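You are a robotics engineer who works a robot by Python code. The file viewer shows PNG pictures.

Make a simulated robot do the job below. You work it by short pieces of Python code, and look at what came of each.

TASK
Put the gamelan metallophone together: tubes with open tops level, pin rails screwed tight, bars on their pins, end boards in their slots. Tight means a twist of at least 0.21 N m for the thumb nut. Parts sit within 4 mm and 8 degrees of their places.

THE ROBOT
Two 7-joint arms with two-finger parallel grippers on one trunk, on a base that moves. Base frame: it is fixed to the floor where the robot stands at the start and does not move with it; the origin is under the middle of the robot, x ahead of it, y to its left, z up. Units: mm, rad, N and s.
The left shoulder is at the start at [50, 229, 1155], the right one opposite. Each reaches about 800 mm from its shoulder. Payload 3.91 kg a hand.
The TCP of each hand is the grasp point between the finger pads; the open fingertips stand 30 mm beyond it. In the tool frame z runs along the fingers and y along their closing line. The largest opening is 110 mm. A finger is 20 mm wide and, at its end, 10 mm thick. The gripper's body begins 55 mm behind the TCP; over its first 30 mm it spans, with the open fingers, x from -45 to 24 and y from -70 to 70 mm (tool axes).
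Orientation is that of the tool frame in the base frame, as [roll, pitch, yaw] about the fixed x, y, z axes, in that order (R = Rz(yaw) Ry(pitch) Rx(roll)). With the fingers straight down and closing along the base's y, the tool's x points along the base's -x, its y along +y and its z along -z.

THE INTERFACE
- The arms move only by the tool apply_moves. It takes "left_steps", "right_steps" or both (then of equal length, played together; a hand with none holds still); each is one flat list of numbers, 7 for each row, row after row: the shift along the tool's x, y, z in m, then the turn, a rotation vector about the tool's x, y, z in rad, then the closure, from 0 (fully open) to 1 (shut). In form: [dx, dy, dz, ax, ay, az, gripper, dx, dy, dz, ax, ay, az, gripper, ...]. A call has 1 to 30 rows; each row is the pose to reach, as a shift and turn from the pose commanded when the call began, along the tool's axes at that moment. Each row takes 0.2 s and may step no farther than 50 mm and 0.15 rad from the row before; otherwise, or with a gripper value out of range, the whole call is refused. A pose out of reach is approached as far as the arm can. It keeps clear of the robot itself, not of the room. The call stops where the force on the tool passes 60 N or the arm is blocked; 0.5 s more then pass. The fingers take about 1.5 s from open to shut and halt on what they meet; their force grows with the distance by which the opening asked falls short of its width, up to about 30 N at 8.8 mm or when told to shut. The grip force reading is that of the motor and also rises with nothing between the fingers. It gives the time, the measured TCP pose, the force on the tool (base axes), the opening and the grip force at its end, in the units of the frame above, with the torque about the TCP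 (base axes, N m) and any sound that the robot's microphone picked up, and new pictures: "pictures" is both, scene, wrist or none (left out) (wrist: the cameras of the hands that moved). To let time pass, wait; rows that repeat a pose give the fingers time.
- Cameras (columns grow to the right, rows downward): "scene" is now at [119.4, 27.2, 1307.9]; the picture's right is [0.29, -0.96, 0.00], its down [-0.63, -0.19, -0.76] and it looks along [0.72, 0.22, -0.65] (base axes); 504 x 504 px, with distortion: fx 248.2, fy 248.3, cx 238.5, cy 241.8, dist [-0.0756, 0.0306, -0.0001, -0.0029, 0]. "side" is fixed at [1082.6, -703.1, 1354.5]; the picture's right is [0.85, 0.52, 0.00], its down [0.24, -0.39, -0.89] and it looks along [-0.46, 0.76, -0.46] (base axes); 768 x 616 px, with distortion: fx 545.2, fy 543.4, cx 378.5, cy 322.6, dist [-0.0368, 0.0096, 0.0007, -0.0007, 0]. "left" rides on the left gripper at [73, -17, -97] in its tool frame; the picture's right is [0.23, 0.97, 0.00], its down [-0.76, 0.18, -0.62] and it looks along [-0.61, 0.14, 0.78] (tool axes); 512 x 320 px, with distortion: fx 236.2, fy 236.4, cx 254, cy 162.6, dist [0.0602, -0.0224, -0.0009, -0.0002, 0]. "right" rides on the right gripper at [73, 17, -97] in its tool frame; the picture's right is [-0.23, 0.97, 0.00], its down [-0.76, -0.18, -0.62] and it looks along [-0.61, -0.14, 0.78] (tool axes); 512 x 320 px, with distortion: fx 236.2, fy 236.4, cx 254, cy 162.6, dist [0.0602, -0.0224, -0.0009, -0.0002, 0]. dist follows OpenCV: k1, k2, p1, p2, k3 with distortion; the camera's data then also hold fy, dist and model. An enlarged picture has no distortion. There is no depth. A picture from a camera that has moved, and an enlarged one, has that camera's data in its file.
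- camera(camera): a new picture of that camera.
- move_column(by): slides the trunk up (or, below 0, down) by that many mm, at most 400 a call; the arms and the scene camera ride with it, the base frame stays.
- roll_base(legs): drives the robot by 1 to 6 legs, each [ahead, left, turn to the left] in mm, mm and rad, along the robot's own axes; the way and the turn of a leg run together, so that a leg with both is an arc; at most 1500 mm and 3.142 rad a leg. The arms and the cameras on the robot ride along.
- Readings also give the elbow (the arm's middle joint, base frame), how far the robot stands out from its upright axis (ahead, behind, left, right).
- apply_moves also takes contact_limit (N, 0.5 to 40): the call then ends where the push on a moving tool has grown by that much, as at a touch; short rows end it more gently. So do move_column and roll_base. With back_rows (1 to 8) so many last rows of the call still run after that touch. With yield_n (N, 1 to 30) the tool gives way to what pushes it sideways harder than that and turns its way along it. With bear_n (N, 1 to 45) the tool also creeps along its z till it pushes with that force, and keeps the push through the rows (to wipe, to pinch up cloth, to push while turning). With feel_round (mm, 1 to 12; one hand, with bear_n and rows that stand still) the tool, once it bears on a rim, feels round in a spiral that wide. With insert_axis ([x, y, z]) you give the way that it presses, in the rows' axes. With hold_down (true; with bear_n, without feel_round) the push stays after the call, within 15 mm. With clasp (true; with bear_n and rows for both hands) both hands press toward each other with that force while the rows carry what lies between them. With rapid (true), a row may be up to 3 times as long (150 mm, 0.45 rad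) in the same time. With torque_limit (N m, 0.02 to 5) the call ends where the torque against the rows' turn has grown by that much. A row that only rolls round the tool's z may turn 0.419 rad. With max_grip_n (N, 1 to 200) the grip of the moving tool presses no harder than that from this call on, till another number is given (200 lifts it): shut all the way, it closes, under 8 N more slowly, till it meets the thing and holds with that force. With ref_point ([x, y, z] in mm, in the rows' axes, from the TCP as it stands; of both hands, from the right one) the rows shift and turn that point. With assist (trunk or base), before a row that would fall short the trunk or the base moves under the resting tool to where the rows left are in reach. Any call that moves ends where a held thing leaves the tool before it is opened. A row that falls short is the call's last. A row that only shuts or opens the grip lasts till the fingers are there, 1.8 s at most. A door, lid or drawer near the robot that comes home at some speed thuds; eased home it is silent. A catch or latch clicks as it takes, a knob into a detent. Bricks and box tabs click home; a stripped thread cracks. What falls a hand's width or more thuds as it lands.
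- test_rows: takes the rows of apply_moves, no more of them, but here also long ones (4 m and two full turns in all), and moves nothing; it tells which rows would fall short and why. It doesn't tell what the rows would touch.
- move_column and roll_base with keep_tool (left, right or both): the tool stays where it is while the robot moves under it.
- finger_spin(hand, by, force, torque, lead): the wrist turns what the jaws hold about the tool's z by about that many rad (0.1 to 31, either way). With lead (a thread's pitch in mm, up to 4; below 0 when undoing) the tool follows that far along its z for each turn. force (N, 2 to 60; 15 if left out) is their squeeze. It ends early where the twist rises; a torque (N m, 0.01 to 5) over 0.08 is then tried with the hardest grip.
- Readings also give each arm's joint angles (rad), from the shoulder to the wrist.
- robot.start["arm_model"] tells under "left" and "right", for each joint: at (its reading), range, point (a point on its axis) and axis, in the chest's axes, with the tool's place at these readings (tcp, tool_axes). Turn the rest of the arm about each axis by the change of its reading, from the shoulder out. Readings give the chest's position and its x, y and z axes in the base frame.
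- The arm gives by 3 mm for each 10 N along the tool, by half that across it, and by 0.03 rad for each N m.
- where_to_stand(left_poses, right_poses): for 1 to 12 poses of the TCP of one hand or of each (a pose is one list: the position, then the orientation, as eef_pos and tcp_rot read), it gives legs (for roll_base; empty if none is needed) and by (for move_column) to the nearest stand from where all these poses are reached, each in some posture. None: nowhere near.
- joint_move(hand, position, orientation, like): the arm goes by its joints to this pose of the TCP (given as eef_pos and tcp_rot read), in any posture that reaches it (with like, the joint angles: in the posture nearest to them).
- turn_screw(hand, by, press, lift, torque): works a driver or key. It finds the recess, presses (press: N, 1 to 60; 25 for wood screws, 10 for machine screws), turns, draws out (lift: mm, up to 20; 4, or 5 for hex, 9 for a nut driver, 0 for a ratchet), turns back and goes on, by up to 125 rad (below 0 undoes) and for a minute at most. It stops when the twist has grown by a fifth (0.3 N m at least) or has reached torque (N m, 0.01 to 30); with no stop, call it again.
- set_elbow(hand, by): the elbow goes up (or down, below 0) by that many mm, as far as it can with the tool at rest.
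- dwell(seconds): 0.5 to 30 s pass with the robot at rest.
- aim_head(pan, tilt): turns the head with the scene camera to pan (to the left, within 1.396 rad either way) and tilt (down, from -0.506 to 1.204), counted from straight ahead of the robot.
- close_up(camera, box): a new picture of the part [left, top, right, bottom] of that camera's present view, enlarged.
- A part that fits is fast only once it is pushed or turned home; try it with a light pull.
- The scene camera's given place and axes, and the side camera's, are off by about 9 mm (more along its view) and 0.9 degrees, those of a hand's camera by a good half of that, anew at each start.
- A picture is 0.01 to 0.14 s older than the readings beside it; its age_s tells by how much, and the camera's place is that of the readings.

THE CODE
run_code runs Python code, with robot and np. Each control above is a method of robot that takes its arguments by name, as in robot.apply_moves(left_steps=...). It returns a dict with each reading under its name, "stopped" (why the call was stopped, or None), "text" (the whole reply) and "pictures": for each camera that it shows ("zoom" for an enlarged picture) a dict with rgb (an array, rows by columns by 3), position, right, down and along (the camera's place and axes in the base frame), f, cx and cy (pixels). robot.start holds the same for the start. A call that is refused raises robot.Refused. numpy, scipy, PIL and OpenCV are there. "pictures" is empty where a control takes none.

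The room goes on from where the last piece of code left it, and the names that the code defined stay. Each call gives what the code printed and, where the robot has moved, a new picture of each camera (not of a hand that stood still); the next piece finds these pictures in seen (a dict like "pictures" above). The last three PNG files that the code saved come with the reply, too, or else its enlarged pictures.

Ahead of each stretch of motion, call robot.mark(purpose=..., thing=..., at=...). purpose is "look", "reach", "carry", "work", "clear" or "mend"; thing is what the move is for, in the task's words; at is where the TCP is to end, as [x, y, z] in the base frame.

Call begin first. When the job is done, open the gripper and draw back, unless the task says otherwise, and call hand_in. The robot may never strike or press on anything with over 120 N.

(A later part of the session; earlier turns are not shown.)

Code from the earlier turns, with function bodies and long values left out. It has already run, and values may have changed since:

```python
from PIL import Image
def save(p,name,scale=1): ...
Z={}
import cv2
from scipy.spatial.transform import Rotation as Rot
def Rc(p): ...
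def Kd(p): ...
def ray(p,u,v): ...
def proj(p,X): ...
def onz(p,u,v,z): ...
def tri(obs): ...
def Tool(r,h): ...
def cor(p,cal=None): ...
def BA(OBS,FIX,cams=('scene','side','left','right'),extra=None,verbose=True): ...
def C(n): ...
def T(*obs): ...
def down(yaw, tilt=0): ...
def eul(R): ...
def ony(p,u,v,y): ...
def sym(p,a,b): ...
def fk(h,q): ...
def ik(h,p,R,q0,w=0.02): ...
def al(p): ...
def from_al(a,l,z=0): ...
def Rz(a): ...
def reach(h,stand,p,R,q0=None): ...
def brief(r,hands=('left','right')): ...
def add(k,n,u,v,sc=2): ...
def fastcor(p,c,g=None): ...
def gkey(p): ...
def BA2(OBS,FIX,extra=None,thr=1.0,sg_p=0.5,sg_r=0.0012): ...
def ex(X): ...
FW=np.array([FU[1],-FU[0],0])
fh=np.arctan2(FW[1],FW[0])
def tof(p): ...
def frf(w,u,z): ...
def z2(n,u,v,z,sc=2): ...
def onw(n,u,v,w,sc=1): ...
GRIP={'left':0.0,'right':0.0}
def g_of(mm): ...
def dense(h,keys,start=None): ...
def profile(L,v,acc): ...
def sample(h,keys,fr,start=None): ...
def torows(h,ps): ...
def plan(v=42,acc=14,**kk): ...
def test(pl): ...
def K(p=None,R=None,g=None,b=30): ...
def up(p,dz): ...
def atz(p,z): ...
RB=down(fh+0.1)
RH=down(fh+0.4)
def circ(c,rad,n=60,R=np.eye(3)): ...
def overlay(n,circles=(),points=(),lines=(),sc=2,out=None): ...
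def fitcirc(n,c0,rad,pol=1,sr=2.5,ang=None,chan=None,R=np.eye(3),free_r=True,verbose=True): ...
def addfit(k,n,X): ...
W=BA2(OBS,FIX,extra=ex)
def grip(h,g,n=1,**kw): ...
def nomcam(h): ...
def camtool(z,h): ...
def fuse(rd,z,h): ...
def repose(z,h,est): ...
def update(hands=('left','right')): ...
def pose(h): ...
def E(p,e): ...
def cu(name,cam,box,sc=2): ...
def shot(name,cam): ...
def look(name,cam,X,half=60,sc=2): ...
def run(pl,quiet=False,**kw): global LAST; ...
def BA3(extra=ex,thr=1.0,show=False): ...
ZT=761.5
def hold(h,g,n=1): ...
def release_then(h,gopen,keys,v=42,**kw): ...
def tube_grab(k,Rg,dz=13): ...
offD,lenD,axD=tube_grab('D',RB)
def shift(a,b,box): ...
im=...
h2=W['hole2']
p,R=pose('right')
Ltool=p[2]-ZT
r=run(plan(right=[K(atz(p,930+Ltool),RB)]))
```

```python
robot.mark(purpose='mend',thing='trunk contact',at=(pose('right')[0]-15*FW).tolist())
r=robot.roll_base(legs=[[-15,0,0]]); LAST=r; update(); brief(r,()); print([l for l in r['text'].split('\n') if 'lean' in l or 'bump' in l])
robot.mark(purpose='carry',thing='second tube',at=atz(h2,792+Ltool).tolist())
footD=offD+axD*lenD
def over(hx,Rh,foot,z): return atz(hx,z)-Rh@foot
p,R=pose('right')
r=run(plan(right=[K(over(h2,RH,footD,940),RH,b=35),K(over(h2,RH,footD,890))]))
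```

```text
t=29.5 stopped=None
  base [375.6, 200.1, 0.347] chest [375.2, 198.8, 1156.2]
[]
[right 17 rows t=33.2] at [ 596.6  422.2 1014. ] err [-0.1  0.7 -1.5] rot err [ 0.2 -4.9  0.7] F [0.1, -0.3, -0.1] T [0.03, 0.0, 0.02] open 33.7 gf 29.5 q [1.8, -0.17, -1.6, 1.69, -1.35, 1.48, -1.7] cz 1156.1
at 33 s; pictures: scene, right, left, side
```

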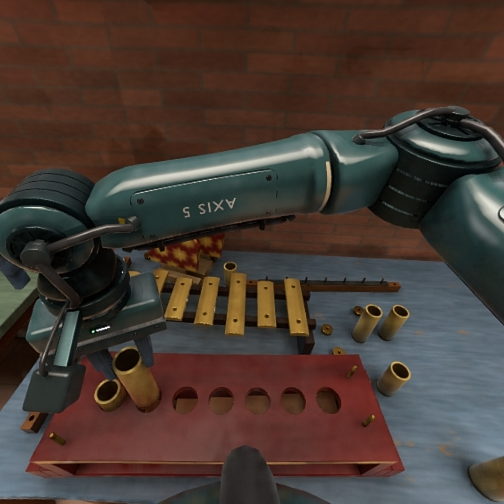

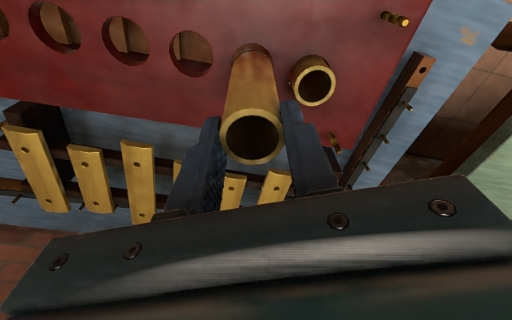

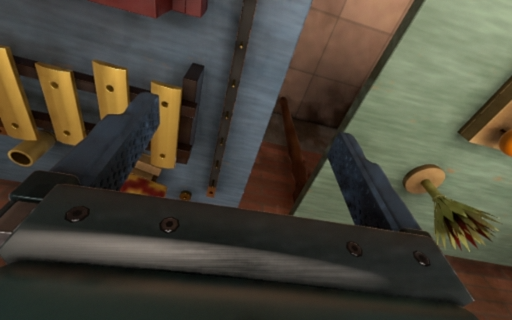

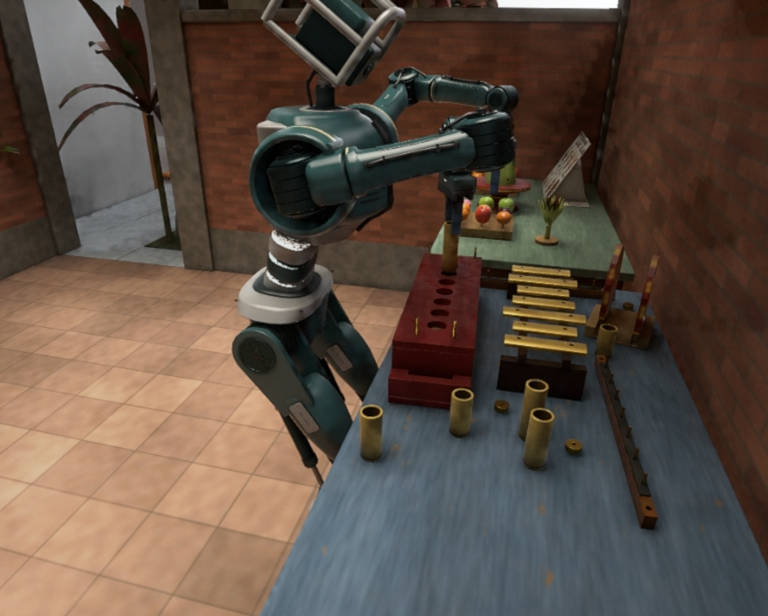

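```python
def tube_insert(i,Rh,foot,length,ztop=906.0):
    hx=W[f'hole{i}']; n=f'rI{i}'; p,R=pose('right')
    look(n,'right',hx,half=45,sc=0); yaw=np.degrees(np.arctan2(-R[1,0],-R[0,0]))
    Xh=fitcirc(n,hx,19.8,pol=1,chan=[1,0,0],ang=(yaw+180-80,yaw+180+80),free_r=False,sr=2.2)
    overlay(n,circles=[(Xh,19.8),(p+R@foot,18)])
    assert np.linalg.norm(Xh-hx)<2.5
    print('foot off hole',(p+R@foot-Xh)); addfit(f'hole{i}',n,Xh)
    zf=ztop-length; g=GRIP['right']
    zs=[888,885]+list(np.linspace(879,zf+5,6))+[zf+2.5,zf+1,zf-.5,zf-2,zf-3.5,zf-5]
    r=run({'right':[(over(Xh,Rh,foot,z),Rh,g) for z in zs]},contact_limit=3)
    p,R=pose('right'); print('top z',(p+R@foot)[2]+length)
tube_insert(2,RH,footD,lenD)
```

```text
fit rI2: [596.74, 420.47, 879.14] d=[0.6, -0.18] r=19.80 inl=60/60
foot off hole [-0.1  0.9  9.4]
[right 14 rows t=38.8] at [597.1 420.6 916.9] err [-0.2 -0.8  4.2] rot err [-2.7  4.6  2.8] F [0.4, -0.8, -0.2] T [0.01, -0.03, 0.02] open 33.7 gf 29.6 q [1.65, -0.19, -1.78, 1.69, -1.52, 1.34, -1.68] cz 1156.1
  | ["stopped in row 14 (right hand): the force on the tool changed by as much as was asked; the commanded pose now lies on the row's line, as far along as the tool got"]
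top z 905.1969826369984
at 39 s; pictures: scene, right, side, rI2.png
```

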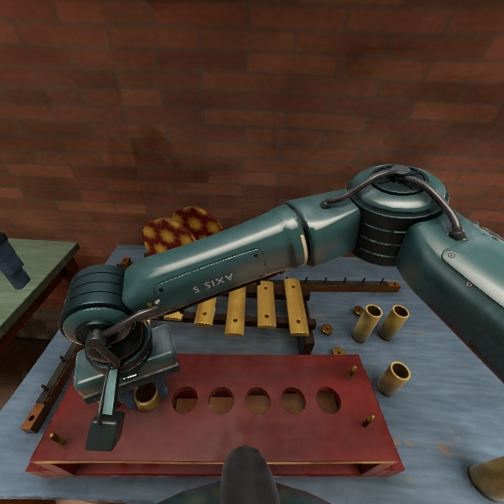

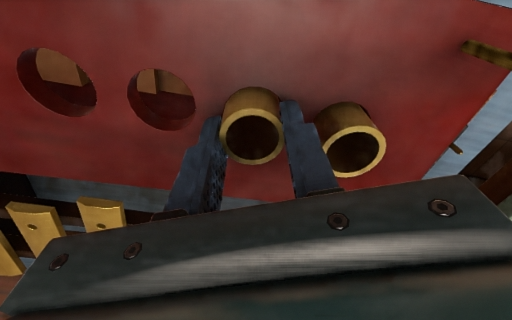

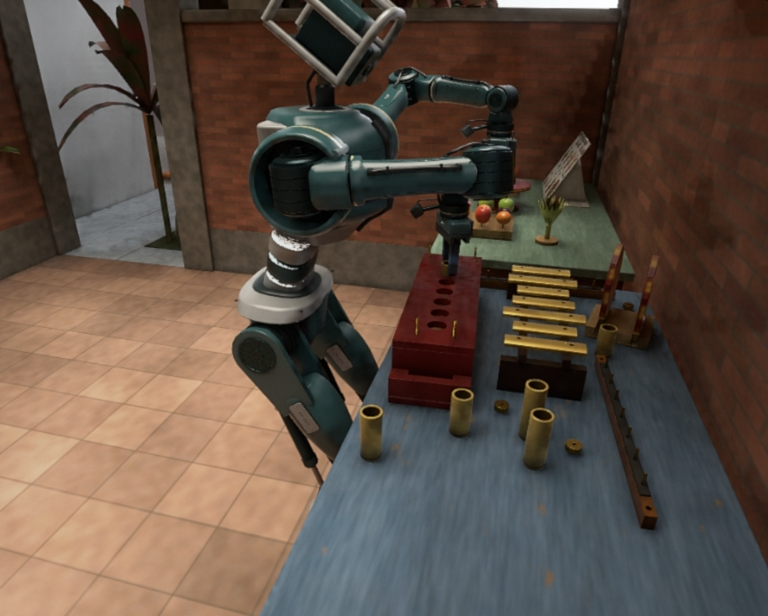

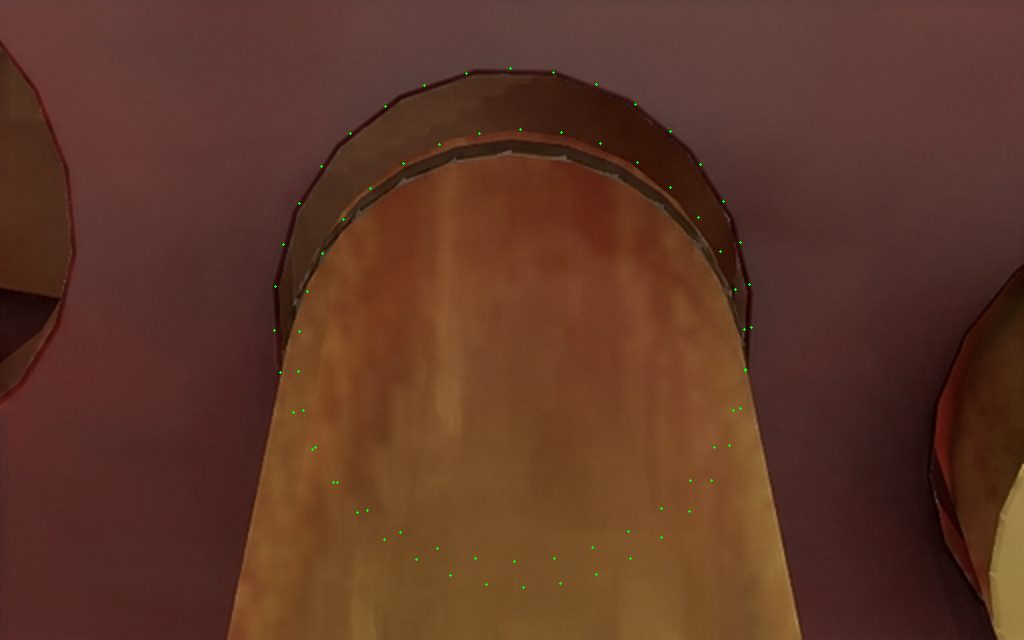

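```python
def fetch_tube(k,Rg,name,prev,zt=985):
    p,R=pose('right'); robot.mark(purpose='clear',thing=prev,at=up(p,60).tolist()); grip('right',g_of(45),quiet=True)
    t=W['tube'+k]; robot.mark(purpose='reach',thing=name,at=(t-13*Rg[:,2]).tolist())
    hov=t-52*Rg[:,2]
    run(plan(right=[K(atz(p,zt),R,b=40),K(atz(t-80*Rg[:,2],max(zt-15,hov[2]+30)),Rg,g_of(56),b=45),K(hov)]))
    off,ln,ax=tube_grab(k,Rg); return off+ax*ln,ln
def carry_tube(i,Rh,foot,ln,name,zc=938):
    p,R=pose('right'); hx=W[f'hole{i}']; robot.mark(purpose='carry',thing=name,at=over(hx,Rh,foot,906-ln).tolist())
    run(plan(right=[K(over(p+R@foot,R,foot,zc+5),R,b=60),K(over(hx,Rh,foot,zc),Rh,b=35),K(over(hx,Rh,foot,890))]))
    tube_insert(i,Rh,foot,ln,ztop=905.5)
RG0=down(fh)
foot,ln=fetch_tube('F',RG0,'third tube','second tube')
carry_tube(3,RH,foot,ln,'third tube')
```

```text
[right 16 rows t=43.0] at [913.9  69.1 915.1] err [-2.3 -3.4 -3.2] rot err [ 5.2  0.  -6.3] F [0.6, -0.3, -0.4] T [-0.01, 0.0, -0.01] open 56.2 gf 0.2 q [1.62, 1.02, -1.81, 1.74, -1.57, 1.37, -2.42] cz 1159.4
  fit rTF: [915.64, 71.99, 866.23] d=[-0.55, -0.5] r=14.42 inl=72/72
[right 4 rows t=44.6] at [917.3  73.5 881.4] err [1.6 1.5 2.1] rot err [-3.7 -4.   2.2] F [0.3, 0.2, -0.3] T [0.0, -0.02, 0.0] open 34.6 gf 29.8 q [1.61, 0.98, -1.89, 1.71, -1.59, 1.28, -2.42] cz 1156.3
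  fit rTFg: [916.71, 72.76, 866.23] d=[1.07, 0.77] r=14.47 inl=72/72
top in tool [ 0.8 -0.4 15.1]
[right 18 rows t=48.6] at [ 616.   368.3 1012.4] err [-0.1 -0.4  2.6] rot err [ 4.3  2.4 -2.1] F [0.4, 0.9, -0.2] T [-0.01, -0.02, -0.01] open 34.6 gf 30.3 q [1.88, 0.02, -1.66, 1.9, -1.3, 1.39, -1.7] cz 1156.9
  fit rI3: [615.59, 367.67, 879.21] d=[0.35, -0.34] r=19.80 inl=60/60
foot off hole [-0.7  0.5 13.3]
[right 14 rows t=53.6] at [616.7 368.7 920.8] err [0.3 0.4 5.2] rot err [-3.1 -0.5  6.9] F [0.1, 0.1, 0.0] T [0.01, -0.01, 0.0] open 34.5 gf 29.6 q [1.74, -0.04, -1.85, 1.89, -1.49, 1.25, -1.66] cz 1156.8
  | ["stopped in row 12 (right hand): the force on the tool changed by as much as was asked; the commanded pose now lies on the row's line, as far along as the tool got"]
top z 905.7091995021683
at 54 s; pictures: scene, right, side, rI3.png
```

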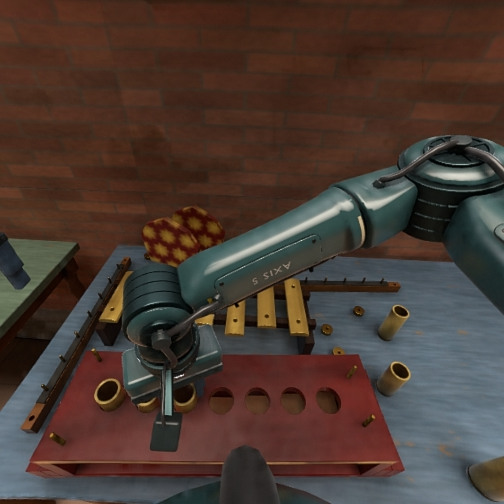

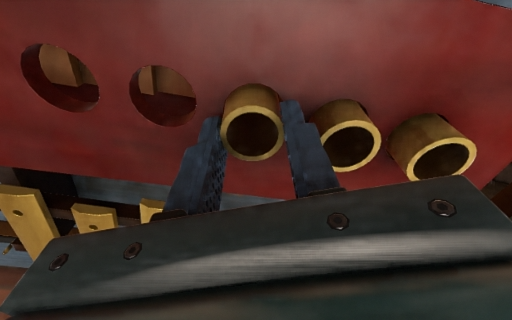

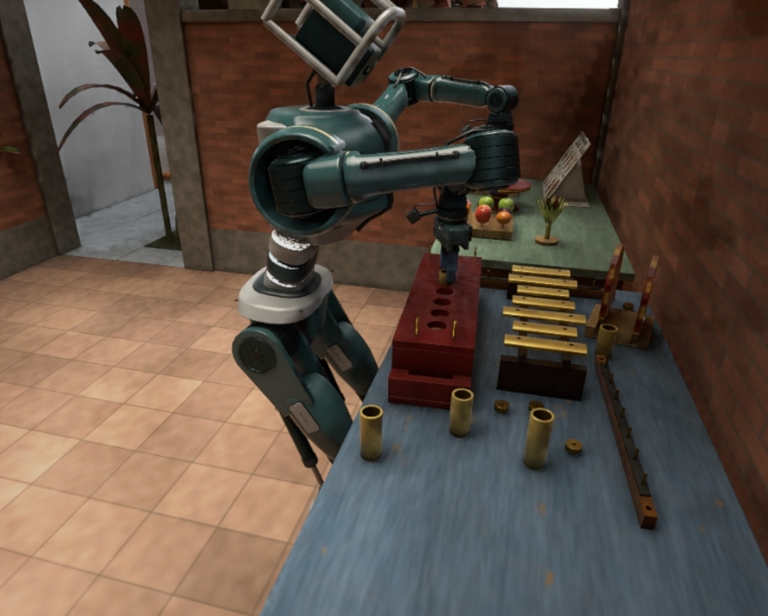

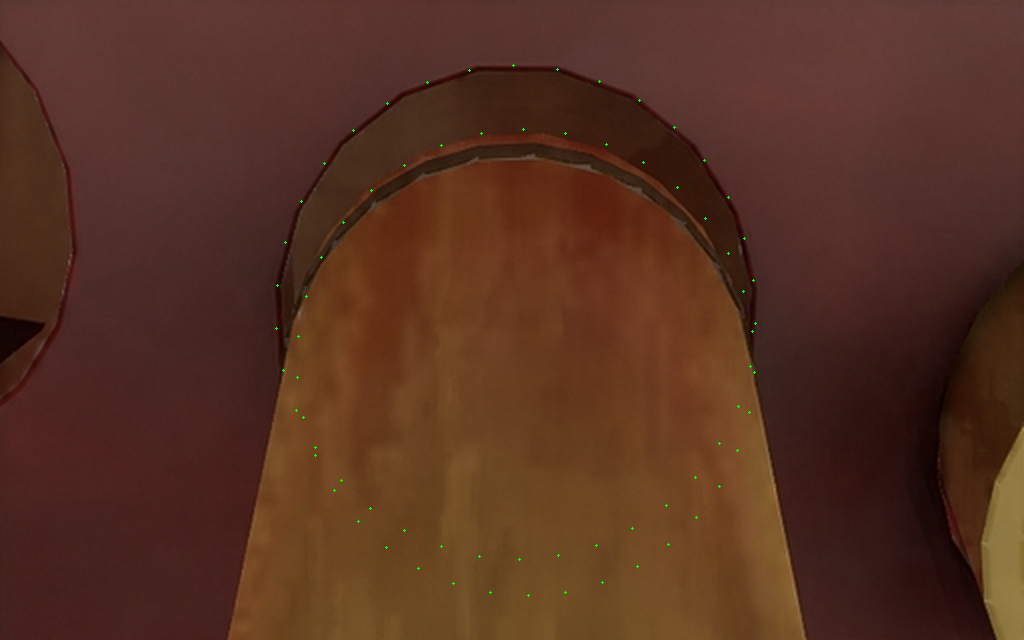

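```python
CMD={h:pose(h) for h in('left','right')}; LOG=[]
def run(pl,quiet=False,**kw):
    global LAST
    rows={h:torows(h,ps) for h,ps in pl.items()}
    r=robot.apply_moves(**{h+'_steps':v for h,v in rows.items()},**kw); LAST=r; update()
    for h,ps in pl.items():
        GRIP[h]=ps[-1][2]; p,R=pose(h); pc,Rc_=CMD[h]; d=np.array(rows[h][-7:])
        pc2=pc+Rc_@d[:3]*1000; Rc2=Rc_@Rot.from_rotvec(d[3:6]).as_matrix()
        if r['stopped']:
            dd=np.array(rows[h][-7:-4])-(np.array(rows[h][-14:-11]) if len(ps)>1 else 0); dd=Rc_@dd; n_=np.linalg.norm(dd)
            if n_>0: dd/=n_; pc2=pc2+dd*(dd@(p-pc2))
        CMD[h]=(pc2,Rc2); e2=np.r_[p-pc2,Rot.from_matrix(R@Rc2.T).as_rotvec()*1000]; LOG.append((h,p,e2))
        if not quiet: print(f"[{h} {len(ps)} rows t={r['time_s']}] at {p} err {p-ps[-1][0]} rot err {Rot.from_matrix(R@ps[-1][1].T).as_rotvec()*1000} meas-cmd {e2} F {r[h+'_ft_force']} T {r[h+'_torque']} open {r[h+'_opening']} gf {r[h+'_gripper_force']} q {np.round(r[h+'_joint angles'],2).tolist()} cz {r['chest position'][2]}")
    extra=[l for l in r['text'].split('\n') if not any(l.startswith(k) for k in('time_s','left_','right_','trunk travel','robot x','stands out','chest ','head pan','right joints allow','left joints allow'))]
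    if extra or r['stopped']: print('  |',extra or r['stopped'])
    return r
foot,ln=fetch_tube('E',RG0,'fourth tube','third tube')
carry_tube(4,RH,foot,ln,'fourth tube')
```

```text
[right 17 rows t=57.9] at [942.3   6.4 907.1] err [-2.5 -2.7 -1.8] rot err [ 3.6  1.6 -8.8] meas-cmd [-2.5 -2.7 -1.8  3.6  1.7 -8.8] F [0.3, 0.5, -0.4] T [-0.02, -0.02, -0.01] open 55.4 gf 0.2 q [1.71, 1.11, -1.95, 1.63, -1.52, 1.31, -2.63] cz 1158.9
  fit rTE: [944.86, 8.55, 856.93] d=[0.06, -0.57] r=14.50 inl=72/72
[right 4 rows t=59.6] at [943.8   9.6 870.9] err [-1.   1.1  1. ] rot err [-4.6 -1.9  0.9] meas-cmd [-3.6 -1.6 -0.8 -0.9 -0.2 -7.9] F [-0.6, -0.6, 0.0] T [-0.03, 0.0, 0.03] open 34.6 gf 29.7 q [1.66, 1.07, -2.01, 1.6, -1.54, 1.21, -2.63] cz 1158.4
  fit rTEg: [945.01, 9.38, 856.93] d=[0.15, 0.83] r=14.52 inl=72/72
top in tool [-1.  -0.6 14. ]
[right 18 rows t=63.7] at [ 634.1  313.1 1000.9] err [ 0.4 -1.5  1.5] rot err [ 2.5 -0.2  2.2] meas-cmd [-0.9 -0.5  0.3  1.6 -0.4 -5.7] F [-0.1, -0.1, -0.6] T [0.01, -0.04, 0.03] open 34.6 gf 30.0 q [1.95, 0.18, -1.76, 2.09, -1.3, 1.29, -1.72] cz 1158.2
  fit rI4: [634.13, 314.76, 879.13] d=[-0.35, -0.48] r=19.80 inl=59/60
foot off hole [ 0.8 -0.8 12.4]
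[right 14 rows t=68.2] at [633.6 315.6 918.6] err [0.3 1.5 4.2] rot err [ 1.2 -0.2  1.4] meas-cmd [-0.5  1.1 -0.   2.8 -0.6 -4.3] F [0.2, -0.8, 0.3] T [0.0, 0.02, 0.02] open 34.6 gf 30.5 q [1.82, 0.12, -1.94, 2.08, -1.51, 1.16, -1.64] cz 1158.3
  | ["stopped in row 12 (right hand): the force on the tool changed by as much as was asked; the commanded pose now lies on the row's line, as far along as the tool got"]
top z 904.6751578758799
at 68 s; pictures: scene, right, side, rI4.png
```

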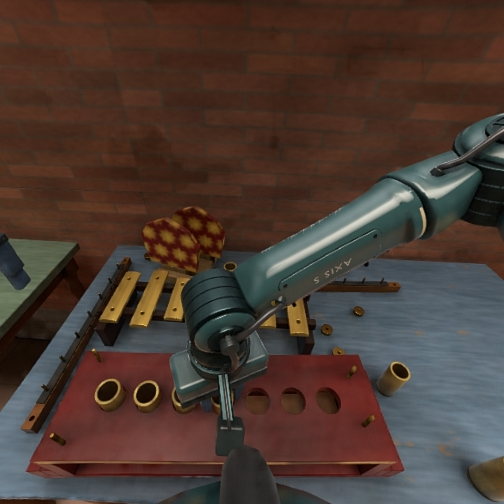

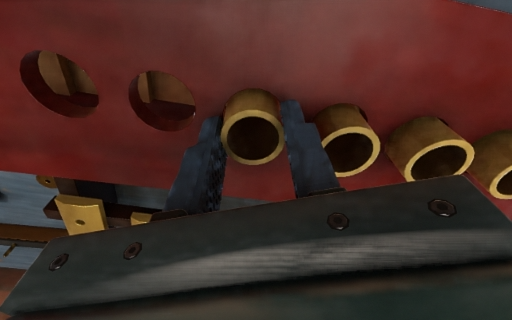

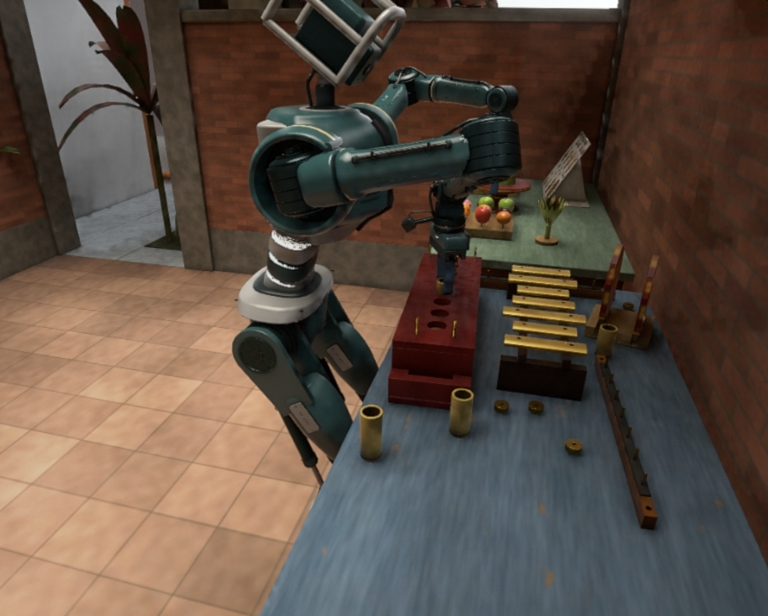

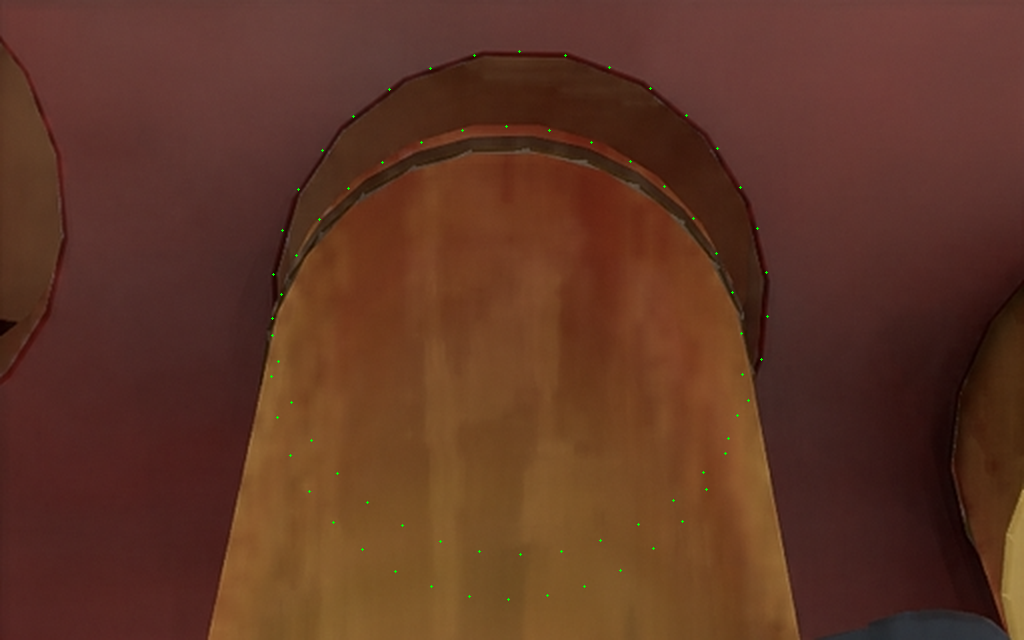

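```python
def fetch_tube(k,Rg,name,prev,zt=985,via=()):
    p,R=pose('right'); robot.mark(purpose='clear',thing=prev,at=up(p,60).tolist()); grip('right',g_of(45),quiet=True)
    t=W['tube'+k]; robot.mark(purpose='reach',thing=name,at=(t-13*Rg[:,2]).tolist())
    hov=t-52*Rg[:,2]
    pl=plan(right=[K(atz(p,zt),R,b=40)]+list(via)+[K(atz(t-80*Rg[:,2],max(zt-25,hov[2]+30)),Rg,g_of(56),b=45),K(hov)])
    tx=robot.test_rows(right_steps=torows('right',pl['right']))['text']; assert tx.startswith('every'),tx
    run(pl)
    off,ln,ax=tube_grab(k,Rg); return off+ax*ln,ln
def carry_tube(i,Rh,foot,ln,name,zc=938,via=(),first=None):
    p,R=pose('right'); hx=W[f'hole{i}']; robot.mark(purpose='carry',thing=name,at=over(hx,Rh,foot,906-ln).tolist())
    pl=plan(right=[first or K(over(p+R@foot,R,foot,zc+5),R,b=60)]+list(via)+[K(over(hx,Rh,foot,zc),Rh,b=35),K(over(hx,Rh,foot,890))])
    tx=robot.test_rows(right_steps=torows('right',pl['right']))['text']; assert tx.startswith('every'),tx
    run(pl)
    tube_insert(i,Rh,foot,ln,ztop=905.3)
RA=down(fh-0.25)
foot,ln=fetch_tube('A',RA,'fifth tube','fourth tube',via=[K([785,50,985],down(fh),b=150)])
carry_tube(5,RH,foot,ln,'fifth tube',via=[K([775,90,1042],down(fh+0.15),b=120)],first=K([735,-85,1010],RA,b=60) if 0 else K([716,-112,1020],RA,b=60))
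```

```text
[right 16 rows t=72.6] at [ 711.3 -112.9  901.8] err [ 1.1 -0.9  1.1] rot err [-6.   1.3  3.4] meas-cmd [-1.1 -0.1 -0.2 -3.   0.8 -0.9] F [-1.2, 0.0, 0.4] T [0.01, 0.06, 0.0] open 56.0 gf 0.1 q [1.94, 2.08, -2.11, 2.44, -1.85, 1.57, -2.49] cz 1157.1
  fit rTA: [710.78, -111.92, 848.69] d=[0.67, 0.09] r=14.35 inl=72/72
[right 4 rows t=74.3] at [ 710.7 -111.9  862.6] err [-0.1  0.   0.9] rot err [ 2.2  5.5 -7.4] meas-cmd [-1.2 -0.2  0.7 -0.8  6.3 -8.3] F [-1.3, -0.6, 0.6] T [0.02, -0.01, -0.01] open 34.7 gf 30.2 q [1.83, 2.02, -2.22, 2.38, -1.95, 1.38, -2.45] cz 1160.8
  fit rTAg: [711.62, -112.25, 848.69] d=[0.84, -0.33] r=14.42 inl=72/72
top in tool [-1.  -0.5 13.9]
[right 17 rows t=78.1] at [647.7 261.9 989. ] err [-4.2 -0.3 -2.1] rot err [ 4.8 -0.4  0.9] meas-cmd [-1.6  0.1 -1.3  4.   5.9 -7.4] F [0.3, 0.1, -0.4] T [-0.01, -0.01, 0.01] open 34.4 gf 30.4 q [1.8, 0.38, -1.69, 2.25, -1.43, 1.41, -1.7] cz 1159.3
  fit rI5: [653.45, 263.17, 879.19] d=[-0.01, 0.51] r=19.80 inl=41/60
foot off hole [-4.2 -0.3  8.7]
[right 14 rows t=82.6] at [652.3 261.9 918.4] err [ 0.4 -0.8  4.2] rot err [-4.7 -3.3  0.9] meas-cmd [-1.6 -0.4 -0.  -0.7  2.6 -6.5] F [-0.4, 0.9, 0.4] T [-0.01, 0.05, 0.01] open 34.4 gf 29.3 q [1.66, 0.35, -1.84, 2.22, -1.64, 1.34, -1.68] cz 1159.3
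  | ["stopped in row 14 (right hand): the force on the tool changed by as much as was asked; the commanded pose now lies on the row's line, as far along as the tool got"]
top z 904.5326043527032
at 83 s; pictures: scene, right, side, rI5.png
```

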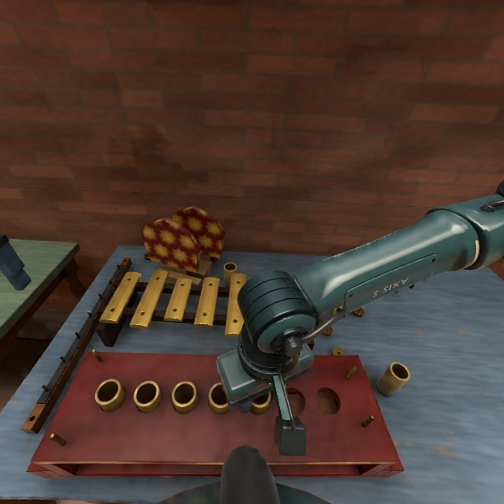

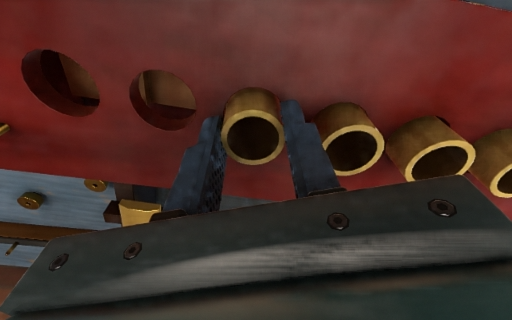

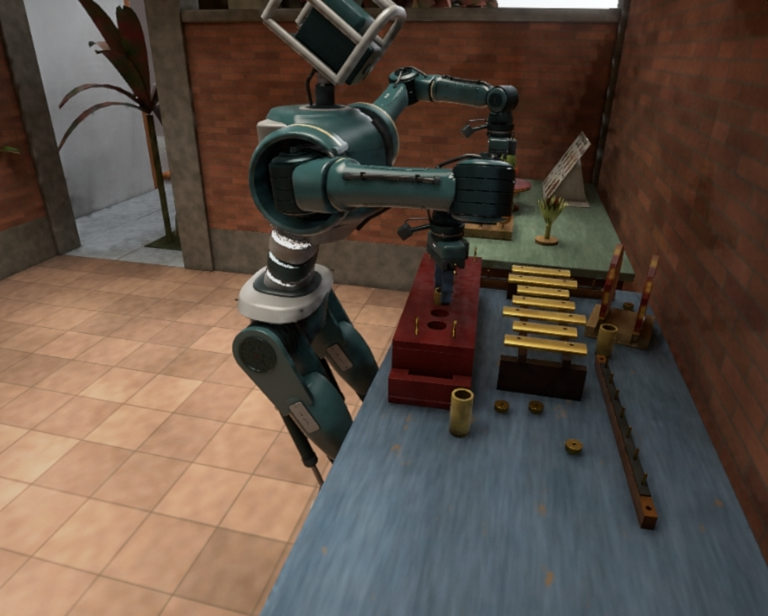

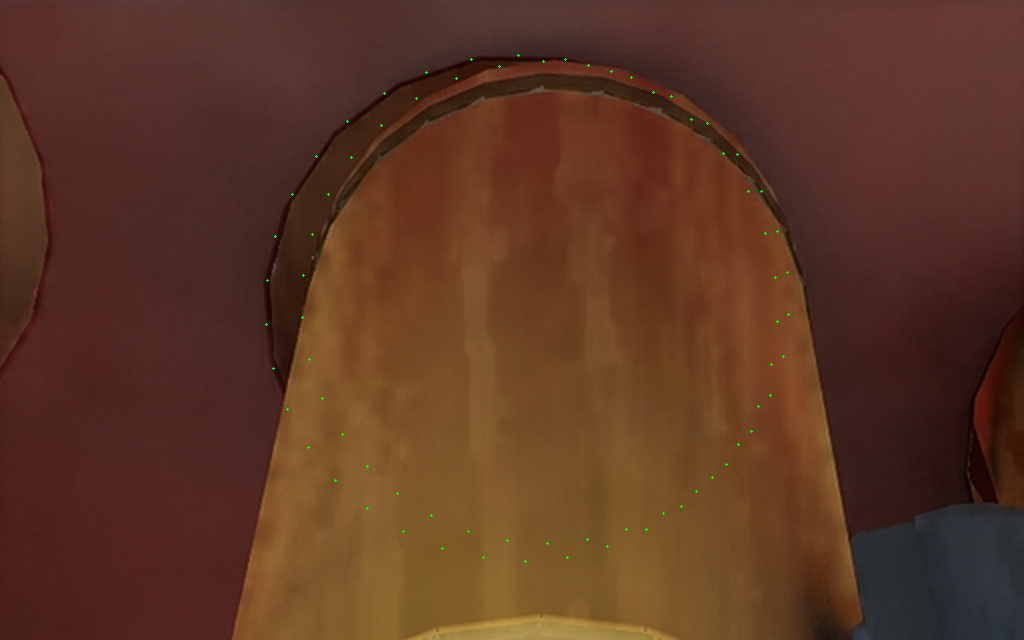

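```python
m=np.mean([e for h,p,e in LOG],axis=0); print(m)
CMD['right']=(CMD['right'][0]+m[:3],Rot.from_rotvec(m[3:]/1000).as_matrix()@CMD['right'][1])
def torows(h,ps):
    p0,R0=pose(h); pc,Rc_=CMD[h]; ep=p0-pc; er=Rot.from_matrix(R0@Rc_.T).as_rotvec(); out=[]
    for p,R,g in ps:
        k=np.exp(-(np.linalg.norm((p-p0)*[1,1,.25])/110)**2)
        pt=p-k*ep; Rt=Rot.from_rotvec(-k*er).as_matrix()@R
        out+=list(Rc_.T@(pt-pc)/1000)+list(Rot.from_matrix(Rc_.T@Rt).as_rotvec())+[float(np.clip(g,0,1))]
    return [float(x) for x in out]
def run(pl,quiet=False,**kw):
    global LAST
    rows={h:torows(h,ps) for h,ps in pl.items()}; old={h:pose(h)[0] for h in pl}
    r=robot.apply_moves(**{h+'_steps':v for h,v in rows.items()},**kw); LAST=r; update()
    for h,ps in pl.items():
        GRIP[h]=ps[-1][2]; p,R=pose(h); pc,Rc_=CMD[h]; d=np.array(rows[h][-7:])
        pc2=pc+Rc_@d[:3]*1000; Rc2=Rc_@Rot.from_rotvec(d[3:6]).as_matrix()
        if r['stopped'] or any(k in kw for k in('bear_n','yield_n','feel_round')):
            dd=np.array(rows[h][-7:-4])-(np.array(rows[h][-14:-11]) if len(ps)>1 else 0); dd=Rc_@dd; n_=np.linalg.norm(dd)
            if n_>0: dd/=n_; pc2=pc2+dd*(dd@(p-pc2))
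            if np.linalg.norm(p-pc2)>3.5 or n_==0: pc2=p.copy()
            if Rot.from_matrix(R@Rc2.T).magnitude()>0.02: Rc2=R.copy()
        e2=np.r_[p-pc2,Rot.from_matrix(R@Rc2.T).as_rotvec()*1000]; LOG.append((h,p,e2))
        k=0.25 if np.linalg.norm(p-old[h])>25 else 0.05
        CMD[h]=(pc2+k*e2[:3],Rot.from_rotvec(k*e2[3:]/1000).as_matrix()@Rc2)
        if not quiet: print(f"[{h} {len(ps)} rows t={r['time_s']}] at {p} err {p-ps[-1][0]} rot err {Rot.from_matrix(R@ps[-1][1].T).as_rotvec()*1000} meas-cmd {e2} F {r[h+'_ft_force']} T {r[h+'_torque']} open {r[h+'_opening']} gf {r[h+'_gripper_force']} q {np.round(r[h+'_joint angles'],2).tolist()} cz {r['chest position'][2]}")
    extra=[l for l in r['text'].split('\n') if not any(l.startswith(k) for k in('time_s','left_','right_','trunk travel','robot x','stands out','chest ','head pan','right joints allow','left joints allow'))]
    if extra or r['stopped']: print('  |',extra or r['stopped'])
    return r
foot,ln=fetch_tube('C',RG0,'sixth tube','fifth tube')
carry_tube(6,RH,foot,ln,'sixth tube')
```

```text
[-1.4 -0.3 -0.3  1.   1.5 -5.4]
[right 12 rows t=86.1] at [809.5  20.8 891.1] err [ 1.2  0.4 -0.4] rot err [-5.9 -1.2  3.8] meas-cmd [ 1.2  0.4 -0.4 -5.9 -1.2  3.8] F [0.7, -0.1, 0.2] T [-0.01, 0.0, -0.02] open 55.5 gf 0.1 q [1.63, 1.32, -1.93, 2.17, -1.73, 1.32, -2.27] cz 1161.0
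  fit rTC: [808.57, 21.09, 839.5] d=[0.33, 0.61] r=14.35 inl=72/72
[right 4 rows t=87.8] at [809.3  21.7 852.6] err [0.7 0.6 0.1] rot err [ 2.1  4.  -4.9] meas-cmd [ 1.6  0.9 -0.2 -2.3  3.2 -2.1] F [0.1, 0.6, 0.3] T [-0.02, 0.04, -0.01] open 34.0 gf 29.5 q [1.54, 1.28, -1.96, 2.13, -1.81, 1.22, -2.25] cz 1161.0
  fit rTCg: [808.54, 21.21, 839.5] d=[-0.03, 0.12] r=14.35 inl=72/72
top in tool [ 0.8 -0.3 13.1]
[right 13 rows t=90.8] at [672.2 209.9 982.5] err [-0.4 -1.1  1.4] rot err [ 3.8  1.7 -1.5] meas-cmd [-0.4 -1.1  1.4  3.8  1.7 -1.5] F [-0.8, 0.0, 0.2] T [0.03, -0.01, 0.01] open 34.0 gf 29.6 q [1.82, 0.6, -1.76, 2.35, -1.46, 1.39, -1.82] cz 1160.5
  fit rI6: [672.6, 210.25, 879.31] d=[-0.02, 0.03] r=19.80 inl=59/60
foot off hole [-0.6 -0.8 12.1]
[right 14 rows t=94.6] at [673.4 212.5 919.5] err [0.8 1.5 6.1] rot err [-4.  -1.5  0.1] meas-cmd [ 0.4  0.7 -0.  -1.2 -0.3 -1. ] F [0.2, 0.4, 0.7] T [0.04, -0.01, 0.0] open 34.0 gf 29.6 q [1.68, 0.56, -1.88, 2.33, -1.68, 1.33, -1.78] cz 1160.5
  | ["stopped in row 12 (right hand): the force on the tool changed by as much as was asked; the commanded pose now lies on the row's line, as far along as the tool got"]
top z 906.4217244108196
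at 95 s; pictures: scene, right, side, rI6.png
```

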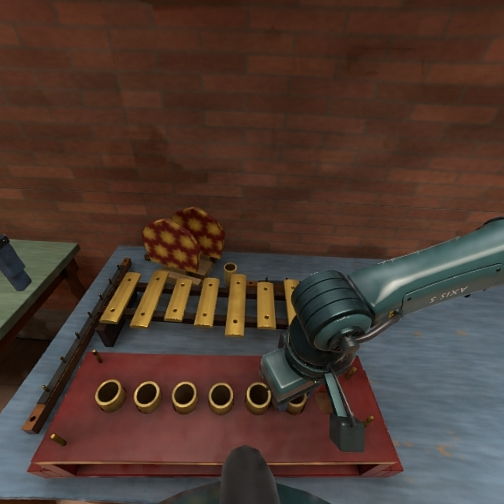

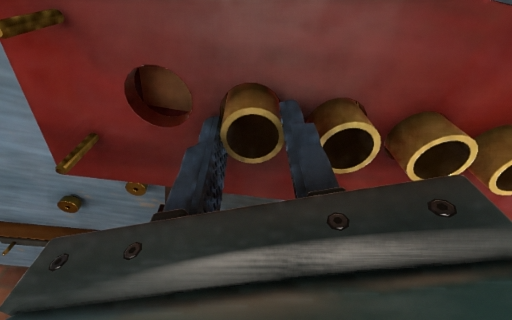

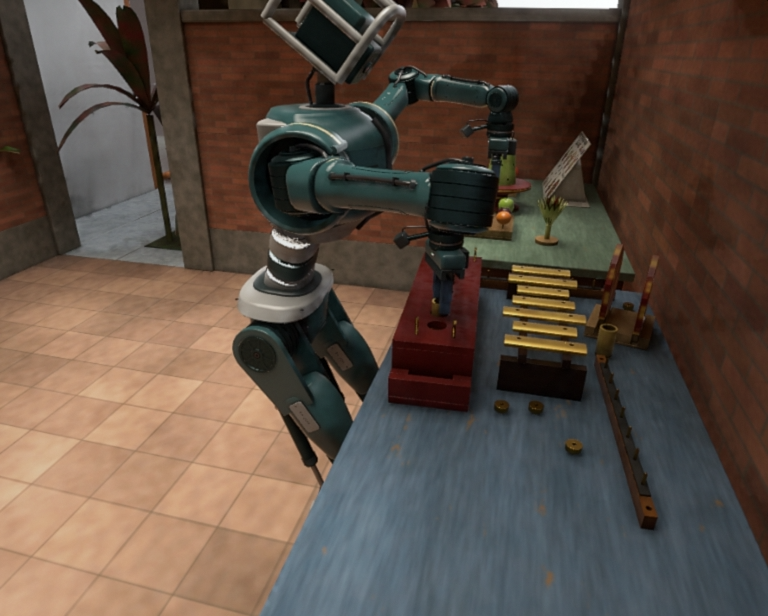

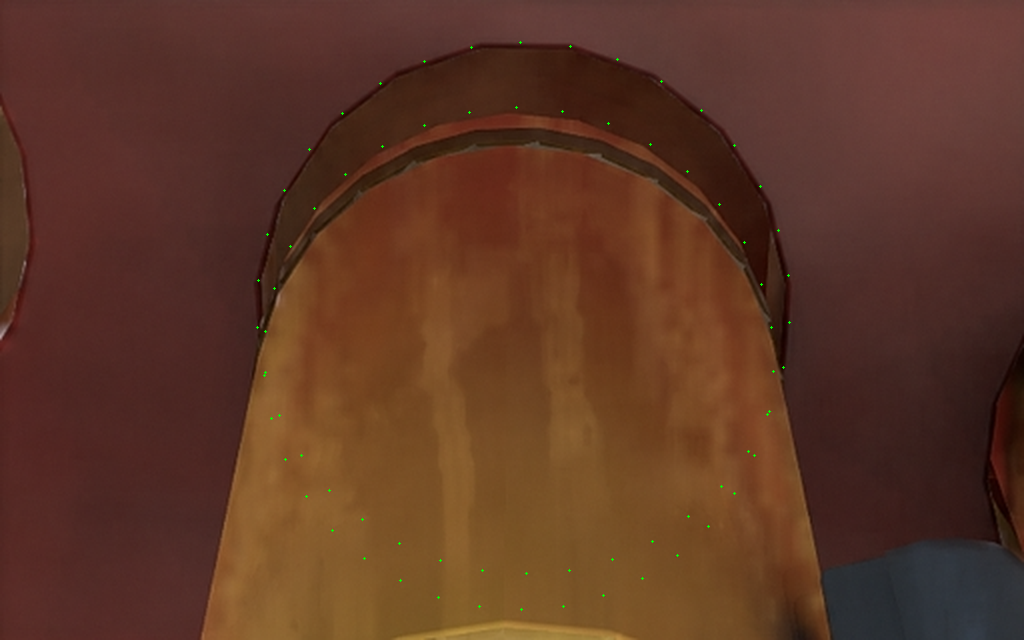

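```python
RGg=down(0.95,0.38); RH7=down(fh-np.pi/2,0.38); t=W['tubeG']
p,R=pose('right')
test({'right':[(atz(p,985),R,.5),(atz(t-80*RGg[:,2],960),RGg,.5),(t-52*RGg[:,2],RGg,.5),(t-13*RGg[:,2],RGg,.5),(atz(t-13*RGg[:,2],975),RGg,.5),(np.array([830,300,1020.]),down(0,0.38),.5),(atz(W['hole7'],1018),RH7,.5),(atz(W['hole7'],915),RH7,.5)]})
print(reach('right',(al(np.array([375.6,200,0]))[0],al(np.array([375.6,200,0]))[1],0.347,1160),t-13*RGg[:,2],RGg))
```

```text
every row is in reach
(582, np.float64(0.0), [1.28, 0.01, -1.49, 0.75, -1.89, 1.03, -2.98], [347.0, -212.0, -88.0])
at 95 s; pictures: scene, side
```

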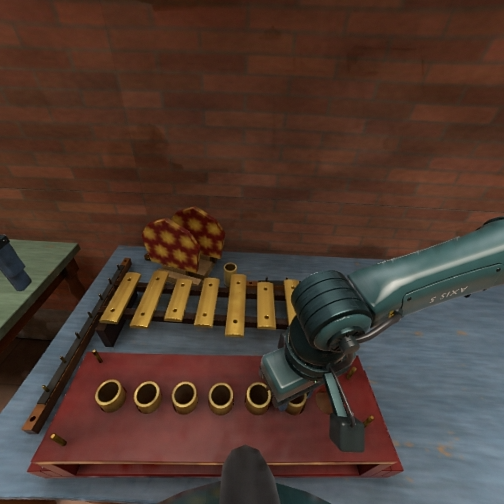

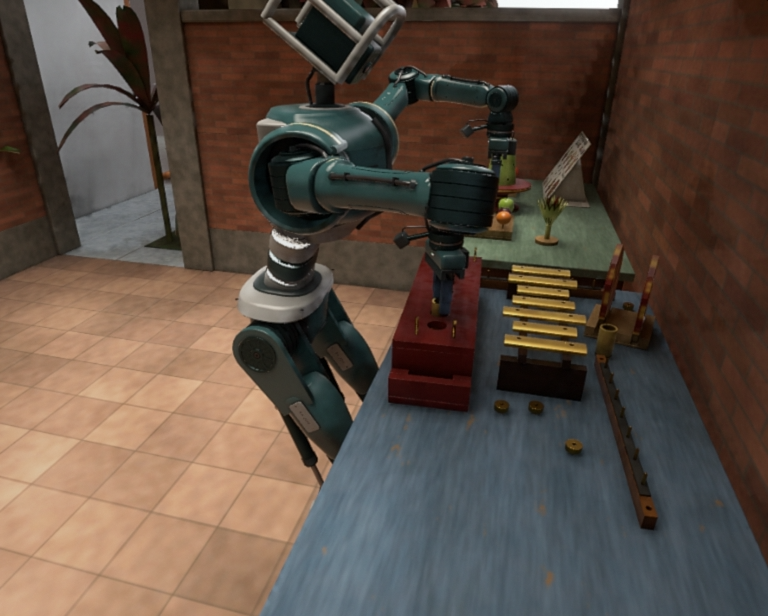

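```python
RGg=down(0.82,0.38)
p,R=pose('right'); robot.mark(purpose='clear',thing='sixth tube',at=up(p,60).tolist()); grip('right',g_of(45),quiet=True)
robot.mark(purpose='reach',thing='shortest tube',at=(t-13*RGg[:,2]).tolist())
run(plan(right=[K(atz(p,985),R,b=40),K(t-125*RGg[:,2]+[0,0,8],RGg,g_of(56),b=45),K(t-55*RGg[:,2])]))
cu('s11','side',[540,220,680,380],1)
```

```text
[right 14 rows t=98.5] at [957.2 418.5 880.4] err [ 0.2  0.2 -0.5] rot err [-3.1 -0.   0.2] meas-cmd [ 0.2  0.2 -0.5 -3.1 -0.   0.2] F [1.0, -0.7, -0.3] T [-0.05, 0.0, 0.01] open 56.0 gf 0.0 q [1.45, 0.09, -1.76, 0.96, -1.73, 1.0, -2.66] cz 1164.4
at 99 s; pictures: scene, right, side, s11.png
```

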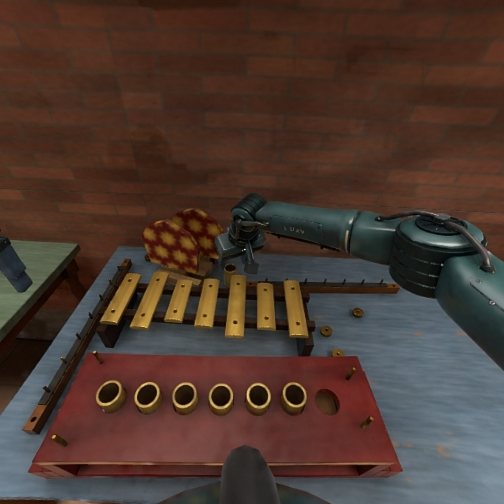

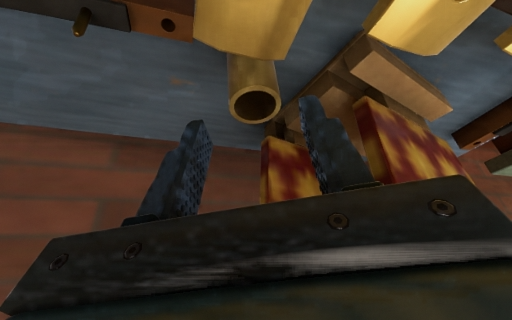

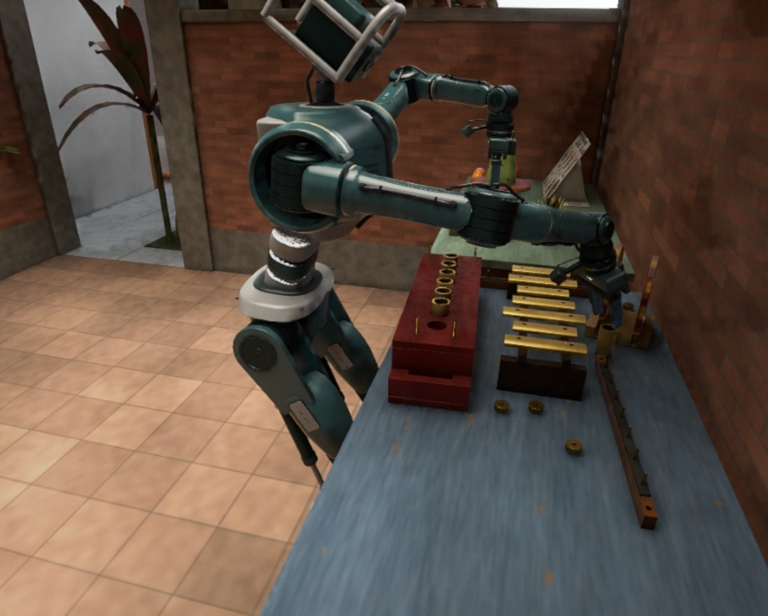

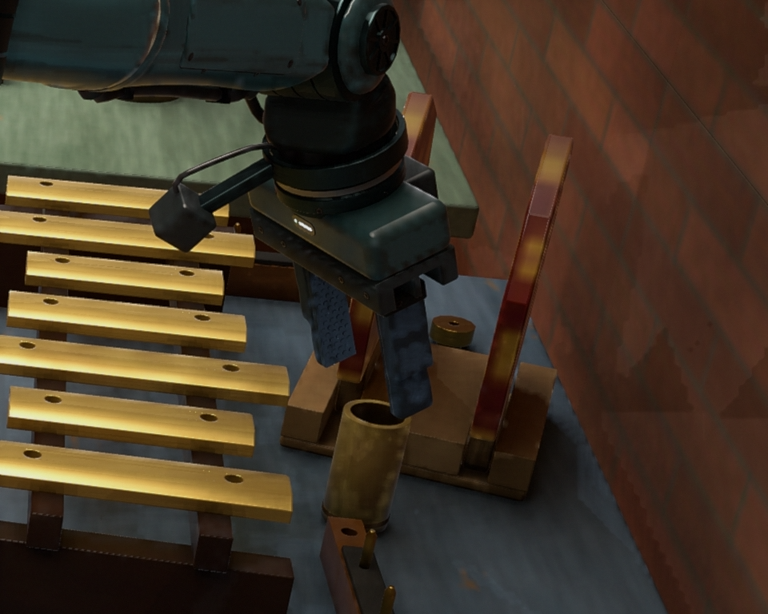

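```python
cu('rG1','right',[40,0,220,100]); cu('rG2','right',[250,20,512,190])
off,ln,ax=tube_grab('G',RGg); foot=off+ax*ln
p,R=pose('right')
carry_tube(7,RH7,foot,ln,'shortest tube',first=K(p+[-8,-8,140],R,b=40),via=[K([835,300,1020.],down(-0.15,0.38),b=100)])
```

```text
fit rTG: [971.12, 434.7, 829.82] d=[0.23, 1.4] r=14.52 inl=72/72
[right 4 rows t=100.2] at [966.2 431.7 842.1] err [-1.6  0.5  0.2] rot err [5.9 4.2 1.6] meas-cmd [-1.4  0.6 -0.1  3.6  4.2  1.8] F [0.5, -0.7, -0.1] T [0.01, 0.01, 0.04] open 32.5 gf 24.9 q [1.37, -0.02, -1.75, 0.74, -1.71, 0.94, -2.78] cz 1164.4
  fit rTGg: [969.76, 434.86, 829.82] d=[-1.36, 0.16] r=14.48 inl=67/72
top in tool [ 0.2 -0.5 13.2]
[right 23 rows t=105.2] at [690.7 161.9 969. ] err [-0.5 -0.3 -1.6] rot err [3.2 2.8 2.2] meas-cmd [-0.5 -0.3 -1.6  3.2  2.8  2.2] F [0.3, -0.6, -0.2] T [-0.03, -0.03, 0.01] open 32.5 gf 25.7 q [1.81, 0.49, -1.86, 2.32, -1.45, 1.67, 0.2] cz 1163.5
  fit rI7: [692.15, 157.36, 879.19] d=[0.3, -0.19] r=19.80 inl=39/60
foot off hole [-1.1  0.1  9.2]
[right 14 rows t=109.0] at [692.2 162.9 917.3] err [0.7 0.9 4.6] rot err [-5.   0.1  1.8] meas-cmd [ 0.3  0.7 -0.  -2.6  2.2  3.4] F [0.2, 0.4, 0.0] T [-0.02, 0.0, -0.01] open 32.5 gf 25.4 q [1.72, 0.46, -1.98, 2.28, -1.61, 1.6, 0.23] cz 1163.8
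  | ["stopped in row 14 (right hand): the force on the tool changed by as much as was asked; the commanded pose now lies on the row's line, as far along as the tool got"]
top z 904.965273668841
at 109 s; pictures: scene, right, side, rG1.png, rG2.png, rI7.png
```

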